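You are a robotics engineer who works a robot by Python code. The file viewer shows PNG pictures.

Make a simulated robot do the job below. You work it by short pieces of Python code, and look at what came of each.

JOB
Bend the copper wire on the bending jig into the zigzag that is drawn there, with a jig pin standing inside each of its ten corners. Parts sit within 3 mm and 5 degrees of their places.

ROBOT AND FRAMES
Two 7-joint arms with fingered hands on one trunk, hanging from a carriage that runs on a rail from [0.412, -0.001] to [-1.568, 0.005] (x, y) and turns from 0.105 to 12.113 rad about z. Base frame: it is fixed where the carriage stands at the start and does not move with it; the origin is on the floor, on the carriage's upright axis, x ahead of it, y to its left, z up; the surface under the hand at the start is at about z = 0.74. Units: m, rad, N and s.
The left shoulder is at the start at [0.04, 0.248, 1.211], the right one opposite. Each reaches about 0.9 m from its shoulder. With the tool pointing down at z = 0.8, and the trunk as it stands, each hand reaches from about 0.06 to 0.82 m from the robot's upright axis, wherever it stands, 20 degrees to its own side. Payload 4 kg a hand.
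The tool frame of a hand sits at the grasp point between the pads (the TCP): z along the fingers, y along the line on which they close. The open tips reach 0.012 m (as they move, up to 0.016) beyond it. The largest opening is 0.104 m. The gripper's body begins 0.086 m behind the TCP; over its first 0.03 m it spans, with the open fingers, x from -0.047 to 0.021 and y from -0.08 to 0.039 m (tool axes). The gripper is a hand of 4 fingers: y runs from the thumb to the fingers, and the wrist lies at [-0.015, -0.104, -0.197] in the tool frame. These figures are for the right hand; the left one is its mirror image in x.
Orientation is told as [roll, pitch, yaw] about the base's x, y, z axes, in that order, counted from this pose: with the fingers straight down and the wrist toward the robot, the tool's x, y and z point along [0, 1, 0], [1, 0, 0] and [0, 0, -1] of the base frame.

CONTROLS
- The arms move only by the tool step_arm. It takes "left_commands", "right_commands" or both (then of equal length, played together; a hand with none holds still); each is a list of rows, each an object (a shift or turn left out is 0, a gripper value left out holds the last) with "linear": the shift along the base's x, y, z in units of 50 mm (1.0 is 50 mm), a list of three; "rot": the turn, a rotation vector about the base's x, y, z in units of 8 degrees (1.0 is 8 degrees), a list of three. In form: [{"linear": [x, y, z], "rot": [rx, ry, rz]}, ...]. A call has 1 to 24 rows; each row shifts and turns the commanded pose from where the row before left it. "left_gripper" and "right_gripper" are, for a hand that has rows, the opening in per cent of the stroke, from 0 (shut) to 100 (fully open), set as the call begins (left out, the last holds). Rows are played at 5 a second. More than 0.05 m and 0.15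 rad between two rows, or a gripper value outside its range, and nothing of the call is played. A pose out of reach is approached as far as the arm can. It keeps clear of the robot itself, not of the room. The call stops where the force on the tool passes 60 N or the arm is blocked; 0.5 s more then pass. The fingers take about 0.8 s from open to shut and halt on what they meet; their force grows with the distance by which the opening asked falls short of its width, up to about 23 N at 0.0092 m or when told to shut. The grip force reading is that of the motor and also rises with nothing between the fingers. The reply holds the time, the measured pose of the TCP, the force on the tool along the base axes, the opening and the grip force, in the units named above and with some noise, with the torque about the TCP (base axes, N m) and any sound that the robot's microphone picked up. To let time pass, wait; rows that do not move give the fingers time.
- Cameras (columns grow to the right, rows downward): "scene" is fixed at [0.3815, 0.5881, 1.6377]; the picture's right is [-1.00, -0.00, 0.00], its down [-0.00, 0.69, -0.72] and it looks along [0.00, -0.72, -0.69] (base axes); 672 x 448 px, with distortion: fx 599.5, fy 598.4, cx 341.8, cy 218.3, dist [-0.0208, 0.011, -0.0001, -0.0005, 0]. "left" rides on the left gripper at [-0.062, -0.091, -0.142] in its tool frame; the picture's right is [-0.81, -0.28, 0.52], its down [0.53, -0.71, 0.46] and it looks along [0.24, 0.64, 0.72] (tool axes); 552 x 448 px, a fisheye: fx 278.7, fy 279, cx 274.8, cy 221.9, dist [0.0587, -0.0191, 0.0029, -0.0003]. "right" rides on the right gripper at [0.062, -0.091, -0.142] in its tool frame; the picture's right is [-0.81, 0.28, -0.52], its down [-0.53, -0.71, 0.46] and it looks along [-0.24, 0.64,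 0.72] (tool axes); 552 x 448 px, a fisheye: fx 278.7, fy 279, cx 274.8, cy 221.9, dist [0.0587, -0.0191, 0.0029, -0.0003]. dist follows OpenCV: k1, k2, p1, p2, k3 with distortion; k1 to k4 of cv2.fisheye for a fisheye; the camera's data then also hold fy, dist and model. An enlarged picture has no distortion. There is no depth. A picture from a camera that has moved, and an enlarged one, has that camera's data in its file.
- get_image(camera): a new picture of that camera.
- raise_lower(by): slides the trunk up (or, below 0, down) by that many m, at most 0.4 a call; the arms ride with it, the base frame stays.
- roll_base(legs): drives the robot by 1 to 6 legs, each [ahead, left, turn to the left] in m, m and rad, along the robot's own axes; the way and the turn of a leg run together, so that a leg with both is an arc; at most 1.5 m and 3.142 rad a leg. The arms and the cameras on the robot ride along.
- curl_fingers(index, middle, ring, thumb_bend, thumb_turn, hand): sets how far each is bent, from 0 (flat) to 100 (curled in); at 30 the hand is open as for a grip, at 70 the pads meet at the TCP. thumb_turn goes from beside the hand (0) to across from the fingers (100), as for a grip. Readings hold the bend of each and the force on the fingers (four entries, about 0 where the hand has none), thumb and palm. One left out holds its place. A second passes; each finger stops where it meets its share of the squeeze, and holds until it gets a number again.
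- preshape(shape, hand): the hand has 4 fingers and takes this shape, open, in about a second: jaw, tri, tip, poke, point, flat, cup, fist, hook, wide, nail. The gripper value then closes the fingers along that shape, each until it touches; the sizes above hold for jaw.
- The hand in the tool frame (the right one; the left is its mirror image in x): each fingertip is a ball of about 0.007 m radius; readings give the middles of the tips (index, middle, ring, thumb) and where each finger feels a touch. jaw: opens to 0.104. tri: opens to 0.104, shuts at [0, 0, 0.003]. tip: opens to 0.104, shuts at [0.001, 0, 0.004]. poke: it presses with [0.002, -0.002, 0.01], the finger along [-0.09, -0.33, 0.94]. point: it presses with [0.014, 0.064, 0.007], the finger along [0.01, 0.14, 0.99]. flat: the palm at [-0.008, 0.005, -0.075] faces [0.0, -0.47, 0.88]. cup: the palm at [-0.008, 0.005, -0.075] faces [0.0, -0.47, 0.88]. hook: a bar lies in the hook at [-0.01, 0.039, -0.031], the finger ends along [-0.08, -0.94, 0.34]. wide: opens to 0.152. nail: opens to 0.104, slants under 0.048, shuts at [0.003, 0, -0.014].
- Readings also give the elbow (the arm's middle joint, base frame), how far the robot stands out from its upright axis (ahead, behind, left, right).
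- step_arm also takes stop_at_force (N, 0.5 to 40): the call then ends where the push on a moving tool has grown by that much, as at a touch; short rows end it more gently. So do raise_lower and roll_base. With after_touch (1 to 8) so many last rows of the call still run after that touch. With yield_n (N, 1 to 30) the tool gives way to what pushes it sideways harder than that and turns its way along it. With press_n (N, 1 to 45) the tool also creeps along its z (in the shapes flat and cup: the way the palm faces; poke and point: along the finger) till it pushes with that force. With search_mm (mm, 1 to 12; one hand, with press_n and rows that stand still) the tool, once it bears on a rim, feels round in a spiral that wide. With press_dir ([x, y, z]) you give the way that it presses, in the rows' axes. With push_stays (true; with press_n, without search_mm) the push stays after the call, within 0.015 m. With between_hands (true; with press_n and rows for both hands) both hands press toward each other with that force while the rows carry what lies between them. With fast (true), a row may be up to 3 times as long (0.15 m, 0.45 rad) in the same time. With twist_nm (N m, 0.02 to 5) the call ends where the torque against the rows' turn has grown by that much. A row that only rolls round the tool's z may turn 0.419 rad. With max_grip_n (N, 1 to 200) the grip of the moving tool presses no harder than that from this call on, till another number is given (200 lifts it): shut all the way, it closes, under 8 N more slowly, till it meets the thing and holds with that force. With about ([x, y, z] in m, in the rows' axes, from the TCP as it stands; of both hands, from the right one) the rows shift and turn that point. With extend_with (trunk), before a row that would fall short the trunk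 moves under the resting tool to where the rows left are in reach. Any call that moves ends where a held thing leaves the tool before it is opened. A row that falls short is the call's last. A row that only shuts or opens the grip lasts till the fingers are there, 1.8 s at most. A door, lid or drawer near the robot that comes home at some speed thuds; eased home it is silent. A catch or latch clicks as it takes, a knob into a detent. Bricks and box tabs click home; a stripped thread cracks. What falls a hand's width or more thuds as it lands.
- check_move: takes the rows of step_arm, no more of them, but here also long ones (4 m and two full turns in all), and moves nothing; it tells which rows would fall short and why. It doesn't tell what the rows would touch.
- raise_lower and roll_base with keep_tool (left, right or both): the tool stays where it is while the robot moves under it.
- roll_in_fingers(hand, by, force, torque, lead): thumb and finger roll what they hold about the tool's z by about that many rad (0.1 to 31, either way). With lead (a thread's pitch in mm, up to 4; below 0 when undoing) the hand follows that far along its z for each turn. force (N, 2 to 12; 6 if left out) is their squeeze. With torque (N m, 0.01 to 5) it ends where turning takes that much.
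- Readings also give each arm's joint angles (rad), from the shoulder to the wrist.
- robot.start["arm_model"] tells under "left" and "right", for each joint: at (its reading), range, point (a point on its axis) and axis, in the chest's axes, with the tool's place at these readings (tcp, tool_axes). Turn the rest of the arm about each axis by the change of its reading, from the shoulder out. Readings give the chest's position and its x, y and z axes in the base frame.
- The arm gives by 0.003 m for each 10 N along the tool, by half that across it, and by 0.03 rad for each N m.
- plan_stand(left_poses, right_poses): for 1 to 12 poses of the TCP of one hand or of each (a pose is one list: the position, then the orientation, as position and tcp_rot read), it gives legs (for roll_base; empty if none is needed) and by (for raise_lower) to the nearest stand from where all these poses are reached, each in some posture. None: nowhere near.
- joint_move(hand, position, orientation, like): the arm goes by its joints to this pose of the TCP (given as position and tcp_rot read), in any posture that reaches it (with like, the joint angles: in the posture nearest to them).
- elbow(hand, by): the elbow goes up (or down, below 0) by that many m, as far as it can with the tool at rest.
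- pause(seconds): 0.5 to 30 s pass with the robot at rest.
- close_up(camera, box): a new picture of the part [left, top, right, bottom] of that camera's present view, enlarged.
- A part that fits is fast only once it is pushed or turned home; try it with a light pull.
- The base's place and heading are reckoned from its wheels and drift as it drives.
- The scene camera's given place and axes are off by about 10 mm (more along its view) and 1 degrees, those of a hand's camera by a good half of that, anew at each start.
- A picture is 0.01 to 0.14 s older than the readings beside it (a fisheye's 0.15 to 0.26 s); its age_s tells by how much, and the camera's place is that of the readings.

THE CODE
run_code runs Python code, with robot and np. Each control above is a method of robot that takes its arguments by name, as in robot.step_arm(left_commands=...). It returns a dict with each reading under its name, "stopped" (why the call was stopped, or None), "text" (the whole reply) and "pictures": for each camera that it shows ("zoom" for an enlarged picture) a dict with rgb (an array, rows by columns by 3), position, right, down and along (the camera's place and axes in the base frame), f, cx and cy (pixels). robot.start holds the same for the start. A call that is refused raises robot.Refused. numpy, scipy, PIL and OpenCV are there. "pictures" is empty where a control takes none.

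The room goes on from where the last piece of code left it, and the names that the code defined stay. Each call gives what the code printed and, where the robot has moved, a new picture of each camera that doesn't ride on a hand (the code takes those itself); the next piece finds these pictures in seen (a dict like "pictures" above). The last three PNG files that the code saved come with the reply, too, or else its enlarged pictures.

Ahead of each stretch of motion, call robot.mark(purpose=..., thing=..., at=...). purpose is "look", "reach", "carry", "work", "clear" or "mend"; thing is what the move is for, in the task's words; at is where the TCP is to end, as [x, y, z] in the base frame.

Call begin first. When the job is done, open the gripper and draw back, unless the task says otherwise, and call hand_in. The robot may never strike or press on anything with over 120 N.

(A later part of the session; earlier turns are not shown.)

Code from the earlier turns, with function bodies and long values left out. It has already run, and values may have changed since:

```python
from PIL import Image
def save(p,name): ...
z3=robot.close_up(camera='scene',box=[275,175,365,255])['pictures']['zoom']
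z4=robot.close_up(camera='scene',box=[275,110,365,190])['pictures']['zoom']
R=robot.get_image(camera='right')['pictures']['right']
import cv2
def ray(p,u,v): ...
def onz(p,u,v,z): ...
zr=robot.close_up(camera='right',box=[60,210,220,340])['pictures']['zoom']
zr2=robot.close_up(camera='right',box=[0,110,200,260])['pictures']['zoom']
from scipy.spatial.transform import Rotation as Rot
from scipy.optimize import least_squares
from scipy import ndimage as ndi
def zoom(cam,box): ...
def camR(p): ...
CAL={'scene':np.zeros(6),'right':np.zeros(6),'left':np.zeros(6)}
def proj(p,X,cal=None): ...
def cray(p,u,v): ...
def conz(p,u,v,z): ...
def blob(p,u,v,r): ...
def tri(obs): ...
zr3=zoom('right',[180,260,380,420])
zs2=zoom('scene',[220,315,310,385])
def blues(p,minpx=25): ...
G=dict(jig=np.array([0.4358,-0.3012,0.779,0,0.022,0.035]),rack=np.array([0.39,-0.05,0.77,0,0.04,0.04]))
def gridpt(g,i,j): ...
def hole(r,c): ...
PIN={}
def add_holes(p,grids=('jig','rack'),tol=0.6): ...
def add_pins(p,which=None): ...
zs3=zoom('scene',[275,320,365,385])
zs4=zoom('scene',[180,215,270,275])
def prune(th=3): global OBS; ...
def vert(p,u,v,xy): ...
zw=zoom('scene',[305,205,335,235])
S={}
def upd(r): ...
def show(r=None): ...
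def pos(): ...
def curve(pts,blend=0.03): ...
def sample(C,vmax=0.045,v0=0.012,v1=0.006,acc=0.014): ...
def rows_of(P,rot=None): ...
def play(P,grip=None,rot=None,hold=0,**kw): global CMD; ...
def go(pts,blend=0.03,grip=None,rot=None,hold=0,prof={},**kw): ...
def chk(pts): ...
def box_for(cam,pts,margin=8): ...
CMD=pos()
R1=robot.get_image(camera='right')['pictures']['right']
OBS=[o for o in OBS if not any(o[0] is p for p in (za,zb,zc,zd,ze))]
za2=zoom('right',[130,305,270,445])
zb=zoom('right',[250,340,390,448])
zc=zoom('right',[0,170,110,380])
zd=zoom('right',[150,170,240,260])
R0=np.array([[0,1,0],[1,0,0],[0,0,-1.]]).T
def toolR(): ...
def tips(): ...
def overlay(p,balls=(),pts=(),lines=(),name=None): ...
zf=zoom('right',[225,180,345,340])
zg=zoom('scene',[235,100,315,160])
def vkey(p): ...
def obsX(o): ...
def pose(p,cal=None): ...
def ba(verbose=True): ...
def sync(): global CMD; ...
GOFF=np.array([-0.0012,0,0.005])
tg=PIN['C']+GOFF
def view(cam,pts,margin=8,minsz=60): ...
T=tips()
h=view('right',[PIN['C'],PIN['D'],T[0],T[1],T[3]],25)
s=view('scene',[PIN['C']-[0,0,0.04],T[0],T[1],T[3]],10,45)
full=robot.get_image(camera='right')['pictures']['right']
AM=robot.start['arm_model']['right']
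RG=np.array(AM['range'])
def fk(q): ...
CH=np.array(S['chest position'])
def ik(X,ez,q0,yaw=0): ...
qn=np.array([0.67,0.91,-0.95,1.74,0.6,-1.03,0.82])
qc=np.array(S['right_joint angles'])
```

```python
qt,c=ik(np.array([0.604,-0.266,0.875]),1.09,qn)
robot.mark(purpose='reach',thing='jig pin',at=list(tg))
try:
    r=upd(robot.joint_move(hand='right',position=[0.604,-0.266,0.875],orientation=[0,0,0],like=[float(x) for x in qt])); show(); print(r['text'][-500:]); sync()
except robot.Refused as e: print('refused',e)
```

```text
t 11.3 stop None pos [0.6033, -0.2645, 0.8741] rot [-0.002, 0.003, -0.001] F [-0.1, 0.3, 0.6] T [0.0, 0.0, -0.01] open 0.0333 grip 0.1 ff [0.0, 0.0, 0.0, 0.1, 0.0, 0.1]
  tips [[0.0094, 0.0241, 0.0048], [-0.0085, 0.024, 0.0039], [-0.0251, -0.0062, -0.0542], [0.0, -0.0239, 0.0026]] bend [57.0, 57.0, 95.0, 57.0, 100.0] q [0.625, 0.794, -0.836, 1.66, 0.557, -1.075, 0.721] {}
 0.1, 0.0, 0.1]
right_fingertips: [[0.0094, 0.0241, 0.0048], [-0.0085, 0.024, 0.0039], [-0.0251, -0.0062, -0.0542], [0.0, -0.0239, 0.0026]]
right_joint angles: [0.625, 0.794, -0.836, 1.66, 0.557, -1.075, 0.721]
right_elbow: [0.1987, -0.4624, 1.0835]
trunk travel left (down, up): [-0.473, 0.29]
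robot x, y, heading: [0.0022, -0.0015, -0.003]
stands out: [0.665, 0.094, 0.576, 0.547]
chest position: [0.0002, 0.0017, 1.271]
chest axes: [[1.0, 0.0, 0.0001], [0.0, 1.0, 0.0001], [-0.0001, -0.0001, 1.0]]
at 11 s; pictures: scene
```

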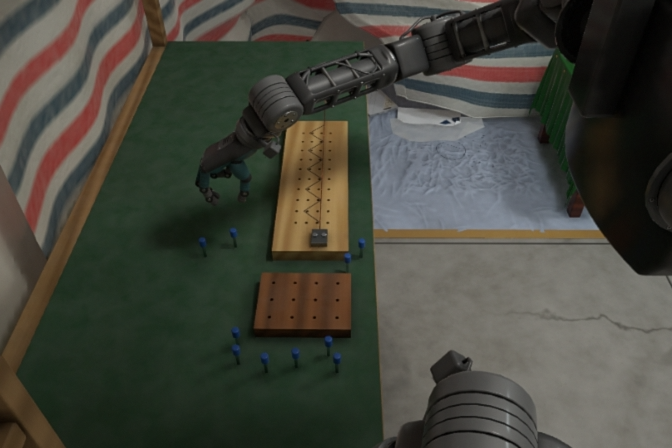

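```python
def camtool(p,P=None,rot=None):
    P=pos() if P is None else np.array(P); Rt=toolR() if rot is None else Rot.from_euler('xyz',rot).as_matrix()@R0
    return Rt.T@(np.array(p['position'])-P), Rot.from_matrix(Rt.T@camR(p)).as_rotvec()
print(camtool(R,[0.3965,-0.3809,1.0707],[-0.001,0.001,0]))
print(camtool(R1,[0.5099,-0.3163,0.962],[-0.003,0.003,0]))
print(camtool(za2,[0.5096,-0.3164,0.9623],[-0.001,0.001,0]))
print(camtool(h,[0.5835,-0.276,0.8777],[-0.001,0.001,0]))
CMD=np.array([0.604,-0.266,0.875])
print(chk([tg+[0,0,0.026],tg]))
go([tg+[0,0,0.026]],hold=2); show(); print(CMD)
T=tips()
h=view('right',[PIN['C'],PIN['D'],T[0],T[1],T[3]],25); s=view('scene',[PIN['C']-[0,0,0.04],T[0],T[1],T[3]],10,45)
print(camtool(h))
overlay(h,[(T[i],0.007) for i in (0,1,3)],[PIN['C'],PIN['D']],name='a.png');overlay(s,[(T[i],0.007) for i in (0,1,3)],[PIN['C']],name='b.png')
print([ (b[:2]) for b in blues(h)],proj(h,[PIN['C'],PIN['D']]))
```

```text
(array([ 0.0604, -0.0903, -0.1406]), array([-0.5797,  0.8441,  2.4855]))
(array([ 0.063 , -0.0916, -0.1424]), array([-0.5802,  0.8437,  2.4883]))
(array([ 0.0631, -0.0915, -0.1424]), array([-0.5813,  0.8431,  2.4878]))
(array([ 0.0615, -0.0895, -0.1426]), array([-0.5808,  0.8457,  2.4875]))
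every row is in reach
t 12.6 stop None pos [0.6044, -0.2651, 0.8128] rot [-0.002, 0.003, -0.001] F [-0.7, -0.6, 0.1] T [-0.01, -0.01, -0.01] open 0.0333 grip 0.1 ff [0.0, 0.0, 0.1, 0.1, 0.0, 0.0]
  tips [[0.0094, 0.0241, 0.0048], [-0.0085, 0.024, 0.0039], [-0.0251, -0.0062, -0.0542], [0.0, -0.0239, 0.0026]] bend [57.0, 57.0, 95.0, 57.0, 100.0] q [0.571, 0.73, -0.862, 1.529, 0.483, -0.951, 0.723] {}
[ 0.6039 -0.2656  0.8134]
(array([ 0.0614, -0.0893, -0.1415]), array([-0.5815,  0.8417,  2.488 ]))
[(np.float64(202.1016200294551), np.float64(92.87898870888561)), (np.float64(218.34673979280927), np.float64(365.36684948202316))] [[216.5977 366.8792]
 [199.5004  90.7624]]
at 13 s; pictures: scene, a.png, b.png
```

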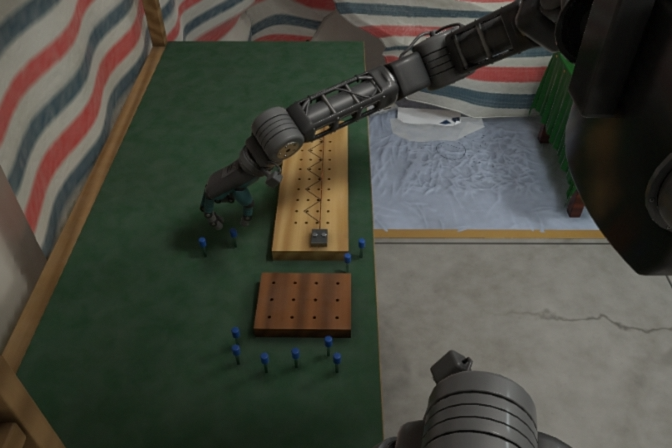

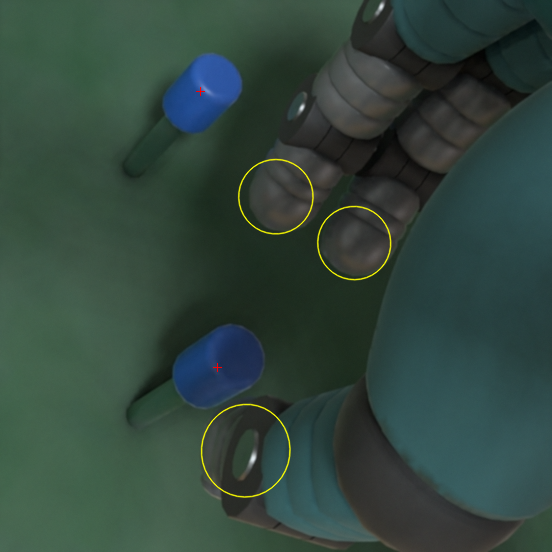

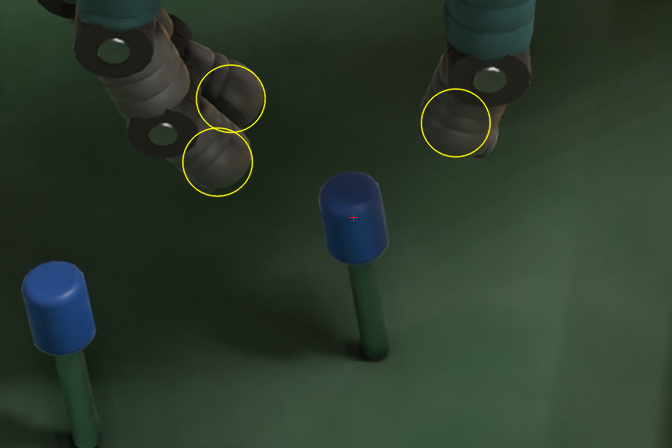

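```python
MT=np.array([0.062,-0.091,-0.142]); MR=Rot.from_rotvec([-0.5807,0.8437,2.4874]).as_matrix()
VIEWS=[]
def mkview(p,P,rot,cmd=None):
    Ra=Rot.from_euler('xyz',rot).as_matrix()@R0; Rb=camR(p)@MR.T
    Rt=Rot.from_matrix(np.array([Ra,Rb,Rb])).mean().as_matrix()
    est=[np.array(P,float),np.array(p['position'])-Rt@MT]
    v=dict(P=np.mean(est,0),R=Rt,d=np.zeros(6),cmd=None if cmd is None else cmd.copy()); VIEWS.append(v); return v
def vpose(v,d=None):
    d=v['d'] if d is None else d
    return v['P']+d[:3],Rot.from_rotvec(d[3:]).as_matrix()@v['R']
MOUNT=np.zeros(6)
def pose(p,cal=None,d=None):
    if p['cam']=='right':
        c=MOUNT if cal is None else cal
        P,Rt=vpose(p['view'],d); return P+Rt@(MT+MR@c[:3]),Rt@MR@Rot.from_rotvec(c[3:]).as_matrix()
    c=CAL[p['cam']] if cal is None else cal
    R0_=camR(p); return np.array(p['position'],float)+R0_@c[:3], R0_@Rot.from_rotvec(c[3:]).as_matrix()
def proj2(p,X,o,Rm):
    q=(np.atleast_2d(X)-o)@Rm
    if p.get('model')=='fisheye':
        r=np.hypot(q[:,0],q[:,1]); th=np.arctan2(r,q[:,2]); k=p['dist']
        td=th*(1+k[0]*th**2+k[1]*th**4+k[2]*th**6+k[3]*th**8)
        return np.c_[p['f']*td*q[:,0]/r+p['cx'],p['fy']*td*q[:,1]/r+p['cy']]
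    x,y=q[:,0]/q[:,2],q[:,1]/q[:,2]
    if p.get('dist') is not None:
        k=p['dist']; r2=x*x+y*y; s=1+k[0]*r2+k[1]*r2*r2
        x,y=x*s+2*k[2]*x*y+k[3]*(r2+2*x*x), y*s+k[2]*(r2+2*y*y)+2*k[3]*x*y
    return np.c_[p['f']*x+p['cx'],p.get('fy',p['f'])*y+p['cy']]
def proj(p,X,cal=None): return proj2(p,X,*pose(p,cal))
v0=mkview(R,[0.3965,-0.3809,1.0707],[-0.001,0.001,0]); v1=mkview(za2,[0.5096,-0.3164,0.9623],[-0.001,0.001,0]); v2=mkview(h,S['right_position'],S['right_tcp_rot'],CMD)
for p in (zr,zr2,zr3,R): p['view']=v0
for p in (za2,zb,zc,zd,zf,zg): p['view']=v1
for p in (h,s): p['view']=v2
CUR={'t':S['time_s'],'v':v2}
def curview(p=None):
    if CUR['t']!=S['time_s']:
        if p is None or p['cam']!='right': p=robot.get_image(camera='right')['pictures']['right']
        CUR['t']=S['time_s'];CUR['v']=mkview(p,S['right_position'],S['right_tcp_rot'],CMD)
    return CUR['v']
def zoom(cam,box):
    p=robot.close_up(camera=cam,box=[int(round(b)) for b in box])['pictures']['zoom']; p['cam']=cam; p['view']=curview(p); return p
def img(cam):
    p=robot.get_image(camera=cam)['pictures'][cam]; p['cam']=cam; p['view']=curview(p); return p
def box_for(cam,pts,margin=8):
    p=img(cam); uv=proj(p,np.array(pts)); H,W=p['rgb'].shape[:2]
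    return p,[max(0,uv[:,0].min()-margin),max(0,uv[:,1].min()-margin),min(W,uv[:,0].max()+margin),min(H,uv[:,1].max()+margin)]
def tips(): 
    P,Rt=vpose(curview()); return P+np.array(S['right_fingertips'])@Rt.T
OBS=[o for o in OBS if o[1][0]!='tip']
t1=np.array([[0.0093,0.0256,0.004],[-0.0091,0.0256,0.0041],[0,0,0],[0,-0.0268,0.0032]]); t2=np.array(S['right_fingertips'])
for i,uv in ((0,(233,182)),(1,(301,225))): OBS.append((zf,('tip',t1[i]),np.array(uv,float),2.0))
for i,uv in ((0,(244,370)),(1,(252,321)),(3,(457,346))): OBS.append((zg,('tip',t1[i]),np.array(uv,float),3.0))
def obsX(o,pin=None,g=None,d=None):
    if o[1][0]=='pin': return (pin or PIN)[o[1][1]]
    if o[1][0]=='tip': P,Rt=vpose(o[0]['view'],d); return P+Rt@o[1][1]
    return gridpt((g or G)[o[1][0]],*o[1][1:])
def ba(verbose=True):
    global MOUNT
    pk=list(PIN); pics={}
    for o in OBS: pics.setdefault(id(o[0]),[]).append(o)
    vs=[v for v in VIEWS if any(o[0].get('view') is v and (o[0]['cam']=='right' or o[1][0]=='tip') for o in OBS)]
    vi={id(v):i for i,v in enumerate(vs)}; n0=31+2*len(pk)
    x0=np.r_[CAL['scene'],MOUNT,CAL['left'],G['jig'],G['rack'],np.concatenate([PIN[k][:2] for k in pk]),np.mean([PIN[k][2] for k in pk]),np.concatenate([v['d'] for v in vs])]
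    def un(x):
        return dict(scene=x[:6],right=x[6:12],left=x[12:18]),dict(jig=x[18:24],rack=x[24:30]),{k:np.r_[x[30+2*i:32+2*i],x[n0-1]] for i,k in enumerate(pk)},x[n0:].reshape(-1,6)
    def f(x):
        cal,g,pin,vo=un(x); r=[]
        for ol in pics.values():
            p=ol[0][0]; d=vo[vi[id(p['view'])]] if id(p.get('view')) in vi else None
            X=np.array([obsX(o,pin,g,d) for o in ol])
            r.append(((proj2(p,X,*pose(p,cal[p['cam']],d))-np.array([o[2] for o in ol]))/np.array([o[3] for o in ol])[:,None]).ravel())
        r+= [cal['scene']/[.007,.007,.012,.012,.012,.012],cal['right']/[.004,.004,.006,.007,.007,.007],cal['left']/[.004,.004,.006,.007,.007,.007]]
        r+= [v/[.0006,.0006,.0006,.0012,.0012,.0012] for v in vo]
        return np.concatenate(r)
    s=least_squares(f,x0,loss='soft_l1',x_scale=0.001,max_nfev=25)
    cal,g,pin,vo=un(s.x); MOUNT=cal['right'];CAL.update(cal);G.update(g);PIN.update(pin)
    for v,d in zip(vs,vo): v['d']=d.copy()
    sd=np.sqrt(np.diag(np.linalg.pinv(s.jac.T@s.jac)))
    if verbose:
        print(CAL);print(G,'sd',sd[18:24]);print(PIN);print(np.round(vo*1000,1))
        i=0;out=[]
        for ol in pics.values():
            r=s.fun[i:i+2*len(ol)];i+=2*len(ol); out.append('%s%d:%.2f'%(ol[0][0]['cam'][0],len(ol),np.sqrt((r**2).mean())))
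        print(' '.join(out))
MOUNT=CAL['right'].copy()
print(add_pins(h),add_pins(s))
hj=zoom('right',[0,330,150,448]); hr=zoom('right',[0,220,90,380]); hj2=zoom('right',[130,380,280,448])
print(add_holes(hj),add_holes(hr),add_holes(hj2))
ba(False);prune();ba()
T=tips()
hf=zoom('right',[252,205,322,275]); sf=view('scene',[T[0],T[1],T[3]],6,30)
overlay(hf,[(T[i],0.007) for i in (0,1)],name='a.png');overlay(sf,[(T[i],0.007) for i in (0,1,3)],name='b.png'); print(proj(hf,T[:2]),proj(sf,T[[0,1,3]]))
save(img('right'),'c.png')
```

```text
2 2
1 1 1
pruned 0
{'scene': array([-0.0067,  0.0104,  0.0089,  0.0058,  0.0014,  0.0019]), 'right': array([-0.0003,  0.0011,  0.0033, -0.0082,  0.0077,  0.0057]), 'left': array([-0.0021, -0.0004, -0.0006, -0.0047, -0.0037, -0.0058])}
{'jig': array([ 0.4397, -0.3058,  0.7698, -0.0042,  0.0221,  0.0354]), 'rack': array([ 0.397 , -0.0653,  0.7658, -0.0112,  0.0401,  0.0401])} sd [0.0007 0.0008 0.0011 0.0036 0.0001 0.0001]
{'A': array([ 0.3494, -0.2354,  0.7807]), 'B': array([ 0.3776, -0.1953,  0.7807]), 'C': array([ 0.6056, -0.2653,  0.7807]), 'D': array([ 0.663 , -0.2388,  0.7807]), 'E': array([ 0.4111, -0.0039,  0.7807]), 'F': array([0.3963, 0.0295, 0.7807]), 'G': array([0.4653, 0.0198, 0.7807]), 'H': array([0.5155, 0.0295, 0.7807]), 'I': array([0.5647, 0.0134, 0.7807]), 'J': array([ 0.5698, -0.022 ,  0.7807])}
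[[ 0.1 -0.7  0.2 -0.2 -0.1 -1.4]
 [-0.1  0.3 -0.7 -0.  -0.2  0.3]
 [-0.1  0.1  0.3  0.1  0.3  0.4]]
s13:0.10 s15:0.12 s12:0.12 r18:0.26 r28:0.31 r13:0.23 s2:0.50 s4:0.13 s3:0.09 s2:0.20 l4:0.13 r13:0.18 r15:0.38 r11:0.20 r2:0.14 r2:0.42 s3:0.77 r2:0.13 s2:0.29 r1:0.22 r1:0.18 r1:0.47
[[156.2122 251.0171]
 [315.7589 345.089 ]] [[147.8832 272.5914]
 [167.8068 173.9932]
 [518.8667 210.1378]]
at 13 s; pictures: a.png, b.png, c.png
```

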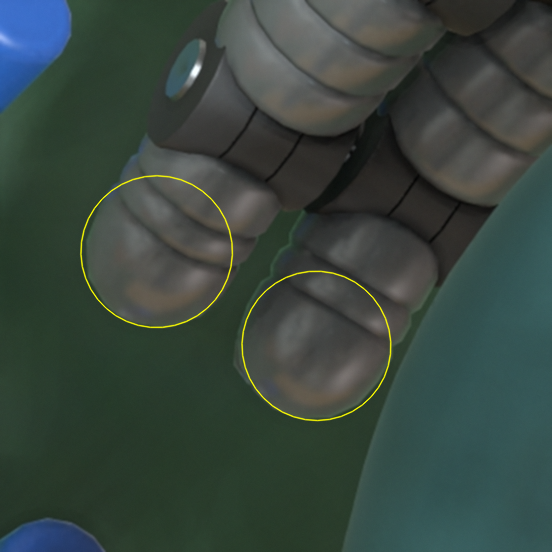

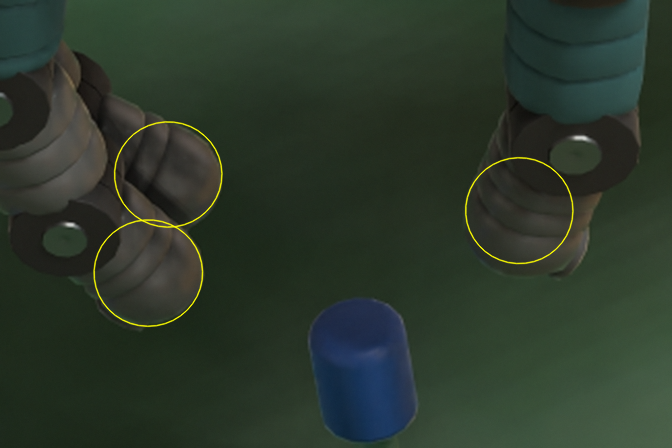

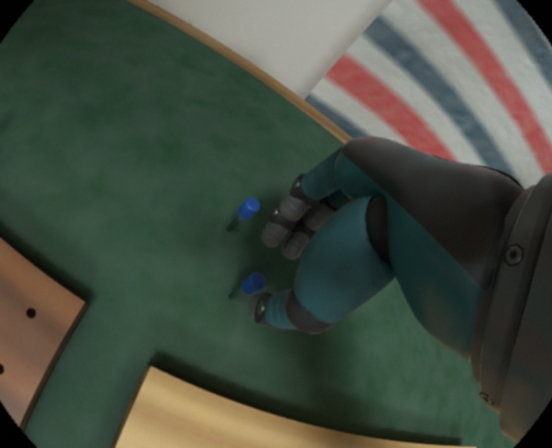

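```python
for i,uv in ((0,(160,250)),(1,(313,344))): OBS.append((hf,('tip',t2[i]),np.array(uv,float),4.0))
for i,uv in ((0,(149,272)),(1,(168,174))): OBS.append((sf,('tip',t2[i]),np.array(uv,float),3.0))
ba(False)
P,Rt=vpose(curview()); print('true',P,'cmd',CMD,G['jig'],PIN['C'])
tg=PIN['C']+GOFF
go([CMD+(tg-P)],hold=0,prof=dict(v0=0.008,v1=0.004)); show()
r=play([CMD],grip=0,hold=2,max_grip_n=7); show()
T=tips()
h=view('right',[PIN['C'],PIN['C']-[0,0,0.04],T[0],T[1],T[3]],20); s=view('scene',[PIN['C']-[0,0,0.04],T[0],T[1],T[3]],10,40)
overlay(h,[(T[i],0.007) for i in (0,1,3)],[PIN['C']],name='a.png');overlay(s,[(T[i],0.007) for i in (0,1,3)],[PIN['C']],name='b.png'); print(S['text'][S['text'].find('right_pos'):])
```

```text
true [ 0.6051 -0.2653  0.8128] cmd [ 0.6039 -0.2656  0.8134] [ 0.4397 -0.3058  0.7697 -0.0041  0.0221  0.0354] [ 0.6056 -0.2653  0.7806]
t 13.8 stop None pos [0.6034, -0.2655, 0.7868] rot [0.0, 0.003, -0.001] F [-0.2, 0.6, 0.6] T [-0.02, -0.01, 0.0] open 0.0333 grip 0.0 ff [0.0, 0.0, 0.0, 0.1, 0.0, 0.0]
  tips [[0.0094, 0.0241, 0.0048], [-0.0085, 0.024, 0.0039], [-0.0251, -0.0062, -0.0542], [0.0, -0.0239, 0.0026]] bend [57.0, 57.0, 95.0, 57.0, 100.0] q [0.546, 0.703, -0.871, 1.471, 0.452, -0.894, 0.724] {}
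t 16.1 stop None pos [0.6036, -0.266, 0.787] rot [-0.002, 0.003, -0.003] F [-0.1, 0.7, -0.2] T [0.0, 0.0, -0.02] open 0.0058 grip 7.1 ff [3.2, 3.3, 0.1, 0.1, 5.5, 0.1]
  tips [[0.0089, 0.0072, 0.0034], [-0.0093, 0.0083, 0.0029], [-0.025, -0.0054, -0.0617], [0.0009, -0.0108, 0.0032]] bend [69.0, 70.0, 100.0, 67.0, 100.0] q [0.546, 0.703, -0.871, 1.471, 0.454, -0.894, 0.724] {'right_touch': [[0.0043, 0.0049, 0.0046], [-0.0047, 0.0058, 0.0031], None, [-0.0003, -0.005, 0.0032]]}
right_position: [0.6036, -0.266, 0.787]
right_tcp_rot: [-0.002, 0.003, -0.003]
right_contact_force: [-0.1, 0.7, -0.2]
right_mean force: [-0.08, -0.33, 0.07]
right_torque: [0.0, 0.0, -0.02]
right_opening: 0.0058
right_gripper_force: 7.1
right_shape: tri
right_bend: [69.0, 70.0, 100.0, 67.0, 100.0]
right_finger forces: [3.2, 3.3, 0.1, 0.1, 5.5, 0.1]
right_fingertips: [[0.0089, 0.0072, 0.0034], [-0.0093, 0.0083, 0.0029], [-0.025, -0.0054, -0.0617], [0.0009, -0.0108, 0.0032]]
right_touch: [[0.0043, 0.0049, 0.0046], [-0.0047, 0.0058, 0.0031], -, [-0.0003, -0.005, 0.0032]]
right_joint angles: [0.546, 0.703, -0.871, 1.471, 0.454, -0.894, 0.724]
right_elbow: [0.1949, -0.4416, 1.0566]
right joints allow a turn about the tool's z of: [2.094, -1.745]
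trunk travel left (down, up): [-0.473, 0.29]
robot x, y, heading: [0.0022, -0.0015, -0.003]
stands out: [0.653, 0.094, 0.576, 0.523]
chest position: [0.0001, 0.0016, 1.271]
chest axes: [[1.0, 0.0, 0.0], [0.0, 1.0, 0.0], [0.0, 0.0, 1.0]]
at 16 s; pictures: scene, a.png, b.png
```

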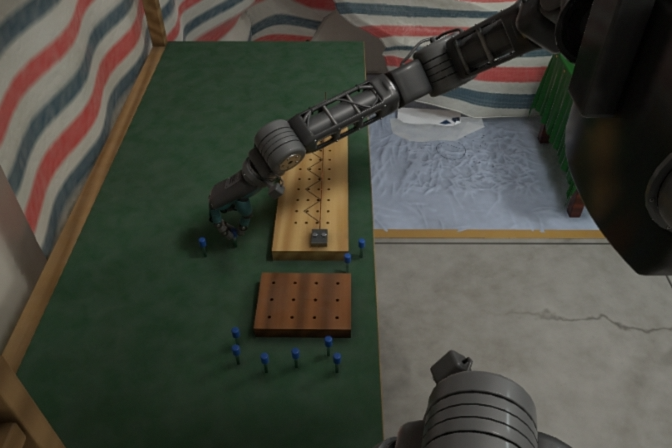

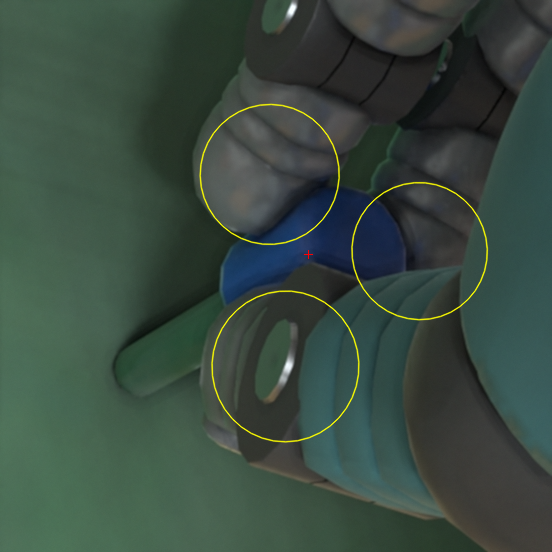

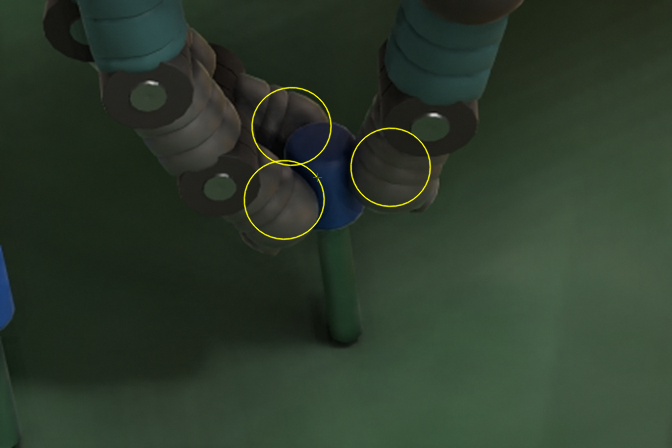

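```python
def H(k): return hole(k,3 if k%2 else 2)
hv=H(1)+[-0.001,0,0.045+0.009]
robot.mark(purpose='carry',thing='jig pin',at=list(H(1)+[0,0,0.025]))
go([CMD+[0,0,0.058],hv+[0,0,0.022],hv],blend=0.025,hold=2); show()
T=tips(); P,Rt=vpose(curview())
foot=P+[0.001,0,-0.045]
h=view('right',[foot,H(1),T[0],T[1],T[3]],15); s=view('scene',[foot,H(1),T[0],T[1],T[3]],10,40)
hj=view('right',[hole(1,1),hole(1,4),hole(3,1),hole(3,4),foot],14)
overlay(h,[],[foot,H(1)],name='a.png');overlay(s,[],[foot,H(1)],name='b.png');overlay(hj,[],[hole(r,c) for r in range(1,6) for c in (1,2,3,4)],name='c.png');
```

```text
t 18.4 stop None pos [0.4397, -0.3061, 0.8237] rot [-0.002, 0.003, -0.001] F [-0.5, 0.8, 0.3] T [0.02, 0.02, 0.0] open 0.005 grip 7.1 ff [3.3, 3.5, 0.0, 0.0, 5.3, 0.0]
  tips [[0.0089, 0.0072, 0.0034], [-0.0086, 0.0079, 0.0037], [-0.0249, -0.0044, -0.0655], [0.0009, -0.0108, 0.0032]] bend [69.0, 69.0, 100.0, 68.0, 100.0] q [0.166, 1.192, -0.778, 2.093, 0.346, -0.901, 1.075] {'right_touch': [[0.0042, 0.0039, 0.0041], [-0.0055, 0.0059, 0.0034], None, [-0.001, -0.0047, 0.0029]]}
at 18 s; pictures: scene, a.png, b.png, c.png
```

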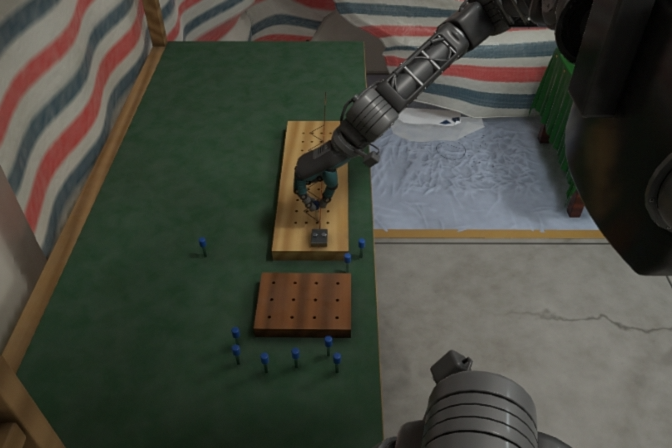

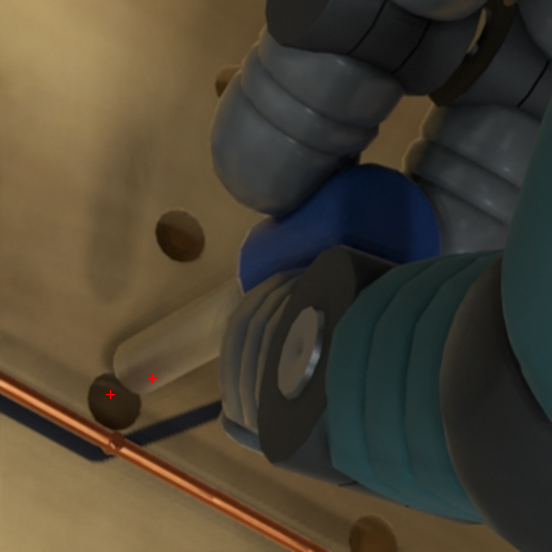

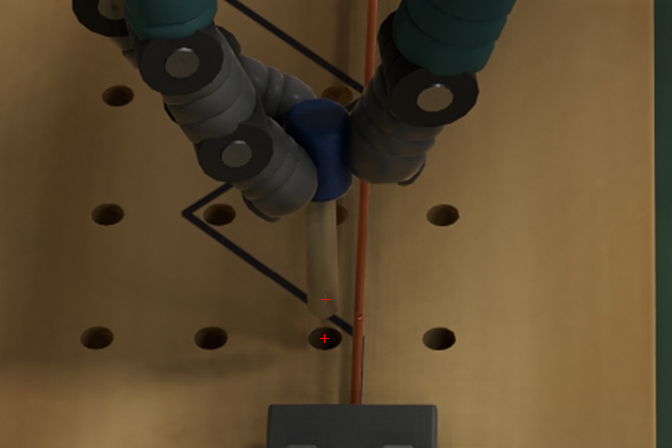

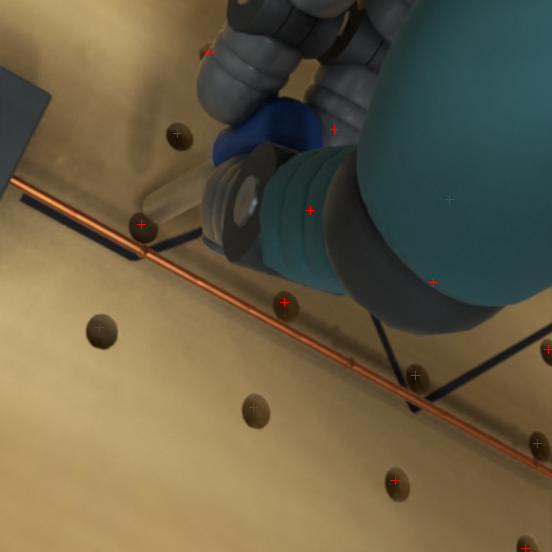

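```python
from scipy.optimize import minimize
def add_jig(p,cands,maxd=1.0):
    n=0
    for r_,c_ in cands:
        X=hole(r_,c_); uv=proj(p,X)[0]
        rad=max(np.linalg.norm(proj(p,X+d)[0]-uv) for d in ([0.0033,0,0],[0,0.0033,0],[0.0023,0.0023,0],[0.0023,-0.0023,0]))
        b=blob(p,uv[0],uv[1],int(rad*1.6+2))
        if b is None or np.linalg.norm(b-uv)>rad*maxd: continue
        OBS.append((p,('jig',3-c_,r_-1),b,max(0.3,rad*0.05)));n+=1
    return n
print(add_jig(hj,[(1,2),(1,4),(2,4),(3,4),(4,4),(2,3),(4,3)]))
hk=view('right',[hole(3,4),hole(8,4),hole(8,2),hole(3,3)],12); print(add_jig(hk,[(r_,4) for r_ in range(3,9)]+[(4,3),(6,3),(8,3)]))
ba(False);prune();ba()
def circ(C,a,r,n=48):
    e1=np.cross(a,[1,0,0]);e1/=np.linalg.norm(e1);e2=np.cross(a,e1);t=np.linspace(0,2*np.pi,n,endpoint=False)[:,None]
    return C+r*(np.cos(t)*e1+np.sin(t)*e2)
RS=0.00285
def sil(p,F,a,ln=0.017,r=RS):
    o,Rm=pose(p); d=F-o; d/=np.linalg.norm(d); n=np.cross(d,a);n/=np.linalg.norm(n); m=np.cross(n,a); 
    if (m@d)*(-a@d)<0: m=-m
    m=m*np.sign(np.dot(proj(p,F+m*0.002)[0]-proj(p,F)[0],proj(p,F-a*0.002)[0]-proj(p,F)[0]))
    s=np.linspace(0.001,ln,16)[:,None]; t=np.linspace(0.15,np.pi-0.15,14)[:,None]
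    return [np.vstack([F+a*s+n*rr,F+a*s-n*rr,F+(rr-0.0002)*(np.cos(t)*n+np.sin(t)*m)-a*(rr-r)]) for rr in (r-0.00022,r,r+0.00022)]
def samp(im,uv): return np.stack([ndi.map_coordinates(im[...,k],[uv[:,1],uv[:,0]],order=1,mode='nearest') for k in range(3)],1)
def fitpin(ps,F0,Hd,span=0.0025):
    ims=[np.log(ndi.gaussian_filter(np.asarray(p['rgb'],float),(0.8,0.8,0))+8) for p in ps]
    def sc(F):
        a=Hd-F;a/=np.linalg.norm(a); tot=0
        for p,im in zip(ps,ims):
            A,_,B=sil(p,F,a); dd=np.linalg.norm(samp(im,proj(p,A))-samp(im,proj(p,B)),axis=1); tot+=np.minimum(dd,0.25).mean()
        return -tot
    g=np.arange(-span,span+1e-6,0.0005); c=[(sc(F0+[x,y,z]),x,y,z) for x in g for y in g for z in (-0.001,0,0.001)]; c.sort()
    best=None
    for cc in c[:3]:
        x0=np.array(cc[1:])*1000
        r=minimize(lambda x:sc(F0+x/1000),x0,method='Nelder-Mead',options=dict(initial_simplex=np.vstack([x0,x0+np.eye(3)*0.3]),xatol=0.02,fatol=1e-4))
        if best is None or r.fun<best.fun: best=r
    return F0+best.x/1000,-best.fun
def drawpin(p,F,Hd,pts=(),holes=()):
    a=Hd-F;a/=np.linalg.norm(a); im=overlay(p,[],pts,[np.vstack([circ(h_,np.array([0,0,1.]),0.0032)]*2)[:49] for h_ in holes])
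    for X in (sil(p,F,a,0.028)[1],circ(F+a*0.0305,a,0.0065),circ(F+a*0.047,a,0.0062)):
        for uv in proj(p,X): cv2.circle(im,(int(round(uv[0])),int(round(uv[1]))),1,(255,255,0),-1)
    return im
P,Rt=vpose(curview()); Hd=P+Rt@[0,0.0008,0.0058]
F,scv=fitpin([h,s],P+[0.001,0,-0.045],Hd); print('P',P,'foot',F,'foot-tcp',F-P,'tilt',np.degrees((F-Hd)[:2]/0.039),'foot-hole',F-H(1),scv)
Image.fromarray(drawpin(h,F,Hd,holes=[H(1)])).save('a.png');Image.fromarray(drawpin(s,F,Hd,holes=[H(1)])).save('b.png')
```

```text
5
9
pruned 4
{'scene': array([-0.0052,  0.0102,  0.0082,  0.0057,  0.0003,  0.0008]), 'right': array([-0.0002,  0.0013,  0.0032, -0.0074,  0.0068,  0.0047]), 'left': array([-0.0022, -0.    , -0.0013, -0.0058, -0.0037, -0.006 ])}
{'jig': array([ 0.4396, -0.3062,  0.7695, -0.0027,  0.0221,  0.0354]), 'rack': array([ 0.3965, -0.0656,  0.7654, -0.0097,  0.0401,  0.0401])} sd [0.0005 0.0006 0.0007 0.0034 0.0001 0.0001]
{'A': array([ 0.3491, -0.2359,  0.7804]), 'B': array([ 0.3772, -0.1957,  0.7804]), 'C': array([ 0.6055, -0.2654,  0.7804]), 'D': array([ 0.663 , -0.2389,  0.7804]), 'E': array([ 0.4105, -0.0041,  0.7804]), 'F': array([0.3956, 0.0293, 0.7804]), 'G': array([0.4647, 0.0197, 0.7804]), 'H': array([0.5149, 0.0295, 0.7804]), 'I': array([0.5642, 0.0135, 0.7804]), 'J': array([ 0.5694, -0.022 ,  0.7804])}
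[[ 0.1 -1.2  0.3 -0.3 -0.  -1.5]
 [-0.2  0.1 -0.7 -0.2 -0.2  0.2]
 [-0.2  0.1  0.1  0.1  0.2  0.3]
 [ 0.3  0.4  0.1  0.3 -0.1  0.1]]
s13:0.10 s15:0.12 s12:0.12 r18:0.26 r28:0.32 r13:0.23 s2:0.50 s4:0.13 s3:0.10 s2:0.20 l4:0.15 r13:0.18 r15:0.38 r11:0.20 r2:0.14 r2:0.40 s3:0.76 r2:0.14 s2:0.30 r1:0.18 r1:0.18 r1:0.46 r2:0.59 s2:0.17 r4:0.30 r6:0.18
P [ 0.4385 -0.3061  0.8244] foot [ 0.4393 -0.3036  0.7795] foot-tcp [ 0.0008  0.0026 -0.0448] tilt [0.0225 3.7928] foot-hole [-0.0003  0.0027  0.01  ] 0.38747106412904847
at 18 s; pictures: a.png, b.png
```

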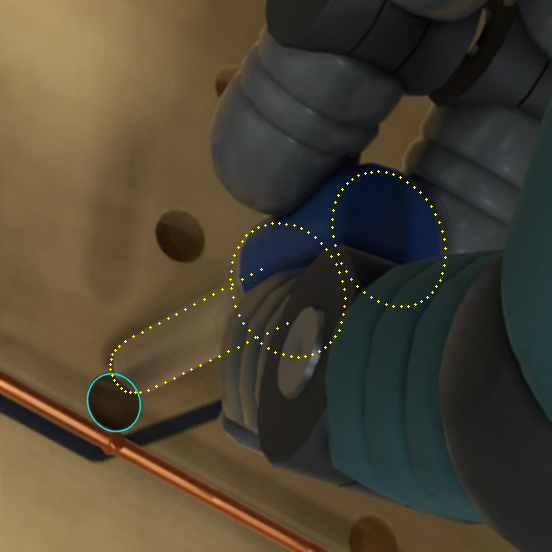

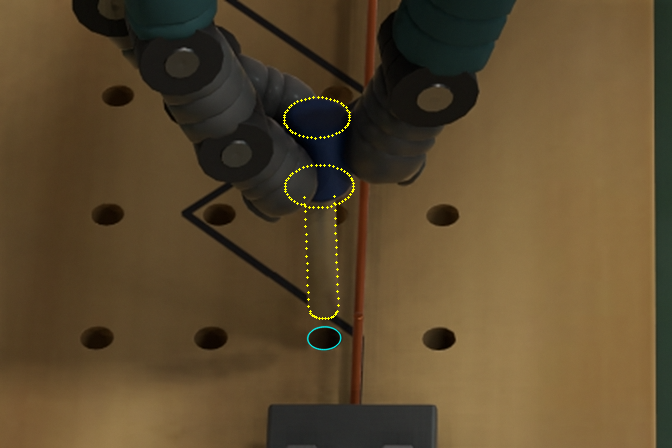

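```python
def blueness(p):
    a=ndi.gaussian_filter(np.asarray(p['rgb'],float),(0.7,0.7,0))+3
    return np.clip((np.log(a[...,2]/(0.5*(a[...,0]+a[...,1])))-0.15)/0.55,0,1)
DIM=dict(rh=0.0065,z0=0.031,z1=0.048,rs=0.0028,fil=0.0018)
def head_sil(p,F,a,off=0.0,D=None):
    D=D or DIM; f_=D['fil']; X=[]
    for t in (0,0.5,1.0,1.57):
        X.append(circ(F+a*(D['z1']-f_+(f_+off)*np.sin(t)),a,D['rh']-f_+(f_+off)*np.cos(t),32))
        X.append(circ(F+a*(D['z0']+f_-(f_+off)*np.sin(t)),a,D['rh']-f_+(f_+off)*np.cos(t),32))
    uv=proj(p,np.vstack(X)); hull=uv[cv2.convexHull(uv.astype(np.float32),returnPoints=False).ravel()]
    return hull
def sdist(hull,pts):
    c=hull.mean(0); e=np.roll(hull,-1,0)-hull; n=np.c_[e[:,1],-e[:,0]]; n/=np.linalg.norm(n,axis=1)[:,None]+1e-12
    n*=np.sign(((hull-c)*n).sum(1))[:,None]
    return (pts@n.T-(hull*n).sum(1)).max(1)
def head_contour(p,X):
    m=(blueness(p)>0.5); m=ndi.binary_fill_holes(ndi.binary_opening(m,iterations=1)); lab,n=ndi.label(m)
    uv=proj(p,X)[0]; cm=ndi.center_of_mass(m,lab,range(1,n+1)); sz=ndi.sum(m,lab,range(1,n+1))
    k=1+int(np.argmin([np.hypot(c[1]-uv[0],c[0]-uv[1])+(1e3 if s_<60 else 0) for c,s_ in zip(cm,sz)]))
    cs,_=cv2.findContours((lab==k).astype(np.uint8),cv2.RETR_EXTERNAL,cv2.CHAIN_APPROX_NONE)
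    return max(cs,key=len)[:,0,:].astype(float)
up=np.array([0,0,1.])
data=[(zs3,'F'),(zs3,'G'),(zs2,'H'),(zs4,'D')]+[(o[0],o[1][1]) for o in OBS if o[1][0]=='pin' and o[0].get('view') is v2 and o[0]['cam']=='right']
cons=[head_contour(p,PIN[k]) for p,k in data]
def f(x):
    D=dict(rh=x[0],z0=-x[1]/2,z1=x[1]/2,fil=x[2]); return np.concatenate([sdist(head_sil(p,PIN[k]+[x[3+2*i],x[4+2*i],0],up,0,D),c)+0.5 for i,((p,k),c) in enumerate(zip(data,cons))])
r=least_squares(f,np.r_[0.0065,0.017,0.0018,np.zeros(2*len(data))],x_scale=1e-3,diff_step=None,loss='soft_l1');print(r.x,np.std(r.fun))
rh,lh,fil=r.x[:3]
for p,k in data[-2:]:
    print(k,fitpin([p]+[q for q in (zs4,) ],PIN[k]-[0,0,0.0394],PIN[k],0.001)[0]-PIN[k])
```

```text
[ 0.0063  0.0167  0.0014  0.0001  0.0001 -0.0001  0.0001 -0.      0.0002  0.      0.0002 -0.0002  0.0002 -0.0002 -0.    ] 0.494552733904491
C [ 0.0004  0.0006 -0.0408]
D [ 0.0009 -0.0003 -0.0419]
at 18 s; pictures: none, as the robot has not moved
```

```python
DIM.update(rh=0.0064,z0=0.0316,z1=0.0484,fil=0.0014)
def fitpin5(ps,F0,Hd0,span=0.003):
    F1,_=fitpin(ps,F0,Hd0,span)
    ims=[np.log(ndi.gaussian_filter(np.asarray(p['rgb'],float),(0.8,0.8,0))+8) for p in ps]
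    cons=[head_contour(p,Hd0)[::2] for p in ps]
    mmpx=[1000*((Hd0-pose(p)[0])@pose(p)[1][:,2])/p['f'] for p in ps]
    def un(x):
        F=F1+x[:3]/1000; a=np.r_[Hd0[:2]+x[3:]/1000-F[:2],0]/0.04; a[2]=np.sqrt(1-a@a); return F,a
    def sc(x):
        F,a=un(x); tot=0
        for p,im,c,k in zip(ps,ims,cons,mmpx):
            A,_,B=sil(p,F,a); dd=np.linalg.norm(samp(im,proj(p,A))-samp(im,proj(p,B)),axis=1); tot-=np.minimum(dd,0.25).mean()*4
            d=(sdist(head_sil(p,F,a),c)+0.5)*k
            tot+=np.mean(np.where(d>0,np.minimum((d/0.35)**2,1+d/0.35),(d/0.35)**2/(1+(d/0.35)**2)))
        return tot
    best=None
    for x0 in (np.zeros(5),np.array([0,0,0,0.5,1.0]),np.array([0,0,0,-0.5,-0.7])):
        r=minimize(sc,x0,method='Nelder-Mead',options=dict(initial_simplex=np.vstack([x0,x0+np.eye(5)*0.5]),xatol=0.03,fatol=1e-3))
        if best is None or r.fun<best.fun: best=r
    F,a=un(best.x); return F,a,best.fun
def drawpin(p,F,a,holes=()):
    im=overlay(p,[],[],[np.vstack([circ(h_,up,0.0032)]*2)[:49] for h_ in holes])
    for uv in np.vstack([proj(p,sil(p,F,a,0.028)[1]),head_sil(p,F,a)]): cv2.circle(im,(int(round(uv[0])),int(round(uv[1]))),1,(255,255,0),-1)
    return im
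def side(ims,name):
    Hh=max(i.shape[0] for i in ims); Image.fromarray(np.hstack([np.pad(i,((0,Hh-i.shape[0]),(0,0),(0,0))) for i in ims]).astype(np.uint8)).save(name)
import time;t0=time.time()
F,a,scv=fitpin5([h,s],P+[0.001,0,-0.045],Hd); print(time.time()-t0,'foot-tcp',F-P,'head-tcp',F+a*0.04-P,'lean',np.degrees(a[:2]),'foot-hole',F-H(1),scv)
side([drawpin(h,F,a,[H(1)]),drawpin(s,F,a,[H(1)])],'a.png')
```

```text
6.4341864585876465 foot-tcp [ 0.0008  0.0024 -0.0449] head-tcp [ 0.0007  0.001  -0.0049] lean [-0.1202 -1.9388] foot-hole [-0.0002  0.0025  0.01  ] -0.17957934598962977
at 18 s; pictures: a.png
```

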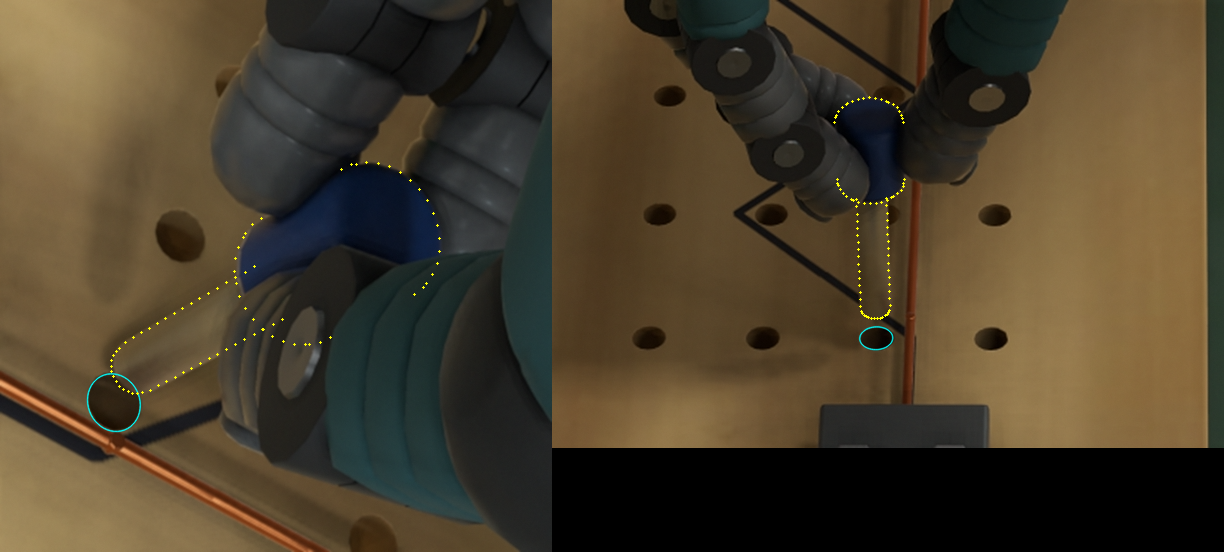

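```python
RC=np.zeros(3)
def insert(k,F,a,P,depth=0.024,force=4):
    global RC
    rv=np.cross(a,up); Rr=Rot.from_rotvec(rv).as_matrix()
    tcp_at=lambda z: H(k)+[0,0,z]-Rr@(F-P)+(CMD-P)
    h0=(F-H(k))[2]
    Pts=[CMD+(tcp_at(h0-0.003)-CMD)*0.6,tcp_at(h0-0.005)]+[tcp_at(z) for z in np.arange(h0-0.008,-depth-0.001,-0.0035)]
    rows=rows_of(np.array(Pts))
    for r_,w in zip(rows,(0.6,0.4)): r_['rot']=[float(x) for x in rv*w/np.radians(8)]
    z0=tcp_at(0)[2]; RC=RC+rv
    r=upd(robot.step_arm(right_commands=rows,stop_at_force=force)); S['text']=r['text']
    return Pts,z0
off=CMD-pos()
Pts,z0=insert(1,F,a,P); show(); print('depth',z0-(pos()[2]+off[2]), S['text'][:200])
CMD=pos()+off if S['stopped'] else Pts[-1]
T=tips()
h=view('right',[H(1),T[0],T[1],T[3]],20); s=view('scene',[H(1),T[0],T[1],T[3]],10,40)
side([h['rgb'],s['rgb']],'a.png')
```

```text
t 21.3 stop stopped in row 10 (right hand): the force on the tool changed by as much as was asked; the commanded pose now lies on the row's line, as far along as the tool got pos [0.4387, -0.3065, 0.794] rot [-0.034, 0.002, -0.001] F [0.3, 1.0, 0.6] T [0.01, -0.02, -0.01] open 0.0066 grip 6.5 ff [4.9, 4.7, 0.0, 0.0, 5.9, 0.0]
  tips [[0.0089, 0.0072, 0.0034], [-0.0086, 0.0079, 0.0037], [-0.0251, -0.0036, -0.0658], [-0.0003, -0.0115, 0.0016]] bend [70.0, 69.0, 100.0, 67.0, 100.0] q [0.171, 1.129, -0.831, 2.021, 0.26, -0.894, 1.082] {'right_touch': [[0.0054, 0.0054, 0.0039], [-0.0042, 0.0058, 0.0031], None, [-0.0002, -0.0051, 0.0014]]}
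depth 0.01976889062817 time_s: 21.3
left_position: [0.4077, 0.3993, 1.0652]
left_tcp_rot: [0.0, 0.0, 0.0]
left_contact_force: [0.3, 0.6, -0.3]
left_torque: [0.0, -0.01, 0.0]
left_opening: 0.1036
left_gripper_force: 0.0
left
at 21 s; pictures: scene, a.png
```

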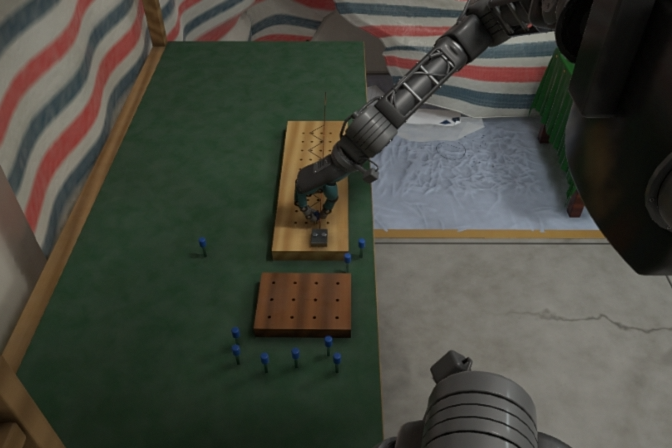

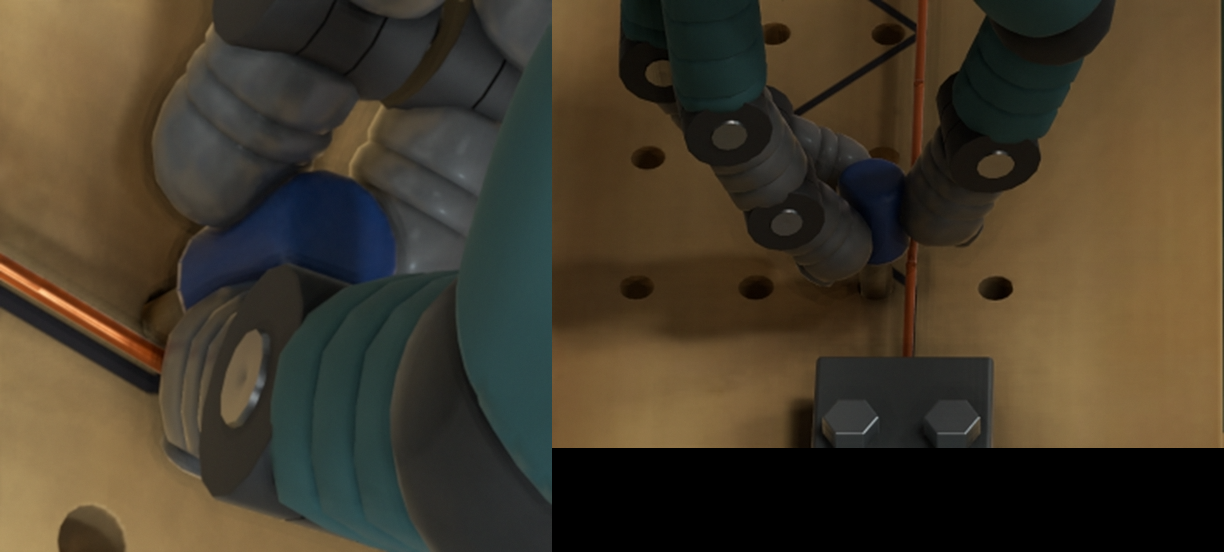

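```python
robot.mark(purpose='clear',thing='jig pin',at=list(pos()))
play([CMD],grip=50,hold=1,max_grip_n=200); show()
print('joint1',tri([(hj,146,253),(zw,338,233)]),'board',G['jig'][2])
zt=G['jig'][2]
dr=[conz(z3,u,v,zt) for (u,v) in [(334,265),(245,201),(341,139),(254,79)]]+[conz(z4,u,v,zt) for (u,v) in [(345,386),(262,330),(351,277),(270,226),(355,177),(277,128),(358,85)]]
for k in range(1,11): print(k,dr[k-1]-H(k))
print(conz(hj,136,257,zt)-H(1),conz(hj,413,409,zt)-H(3),dr[10]-H(10))
T=tips(); print(T-[0,0,zt])
h=view('right',[H(1),T[0],T[1],T[3],hole(1,4),hole(3,4)],20); s=view('scene',[H(1),T[0],T[1],T[3]],10,40)
side([overlay(h,[(T[i],0.007) for i in (0,1,3)]),overlay(s,[(T[i],0.007) for i in (0,1,3)])],'a.png')
def headz(ps,X0):
    cons=[head_contour(p,X0) for p in ps]
    f=lambda x: np.concatenate([sdist(head_sil(p,X0+x/1000-[0,0,0.04],up),c)+0.5 for p,c in zip(ps,cons)])
    r=least_squares(f,np.zeros(3),loss='cauchy',diff_step=None); return X0+r.x/1000
print('head centre - hole',headz([h,s],H(1)+[0,0,0.02])-H(1))
```

```text
t 22.9 stop None pos [0.4387, -0.3072, 0.7915] rot [-0.034, 0.004, -0.001] F [0.3, 0.1, -0.2] T [0.0, 0.01, 0.01] open 0.0519 grip 0.0 ff [0.0, 0.1, 0.1, 0.1, 0.0, 0.0]
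  tips [[0.0082, 0.0331, 0.0041], [-0.0088, 0.0329, 0.0039], [-0.0254, -0.0066, -0.0565], [-0.0004, -0.0338, 0.0032]] bend [50.0, 50.0, 95.0, 50.0, 100.0] q [0.171, 1.127, -0.833, 2.018, 0.258, -0.892, 1.082] {'right_touch': [[0.0054, 0.0054, 0.0039], [-0.0042, 0.0058, 0.0031], None, [-0.0002, -0.0051, 0.0014]]}
joint1 (array([ 0.4328, -0.307 ,  0.7748]), [array([-0.51 ,  0.387]), array([-0.6701, -0.5474])]) board 0.76948904487366
1 [-0.0058 -0.001  -0.    ]
2 [ 0.0068 -0.0005  0.    ]
3 [-0.0063 -0.0004  0.    ]
4 [ 0.0068 -0.0004  0.    ]
5 [-0.0058 -0.0003  0.    ]
6 [ 0.007  -0.0006 -0.    ]
7 [-0.0063 -0.0006 -0.    ]
8 [ 0.0069 -0.0003  0.    ]
9 [-0.0061  0.      0.    ]
10 [ 0.007  -0.0008  0.    ]
[-0.006  -0.0009  0.    ] [-0.0064 -0.0004  0.    ] [-0.0279 -0.0339  0.    ]
[[ 0.4718 -0.2995  0.0175]
 [ 0.4716 -0.3165  0.0183]
 [ 0.4323 -0.3309  0.0795]
 [ 0.4049 -0.308   0.019 ]]
head centre - hole [ 0.0011 -0.0006  0.0181]
at 23 s; pictures: scene, a.png
```

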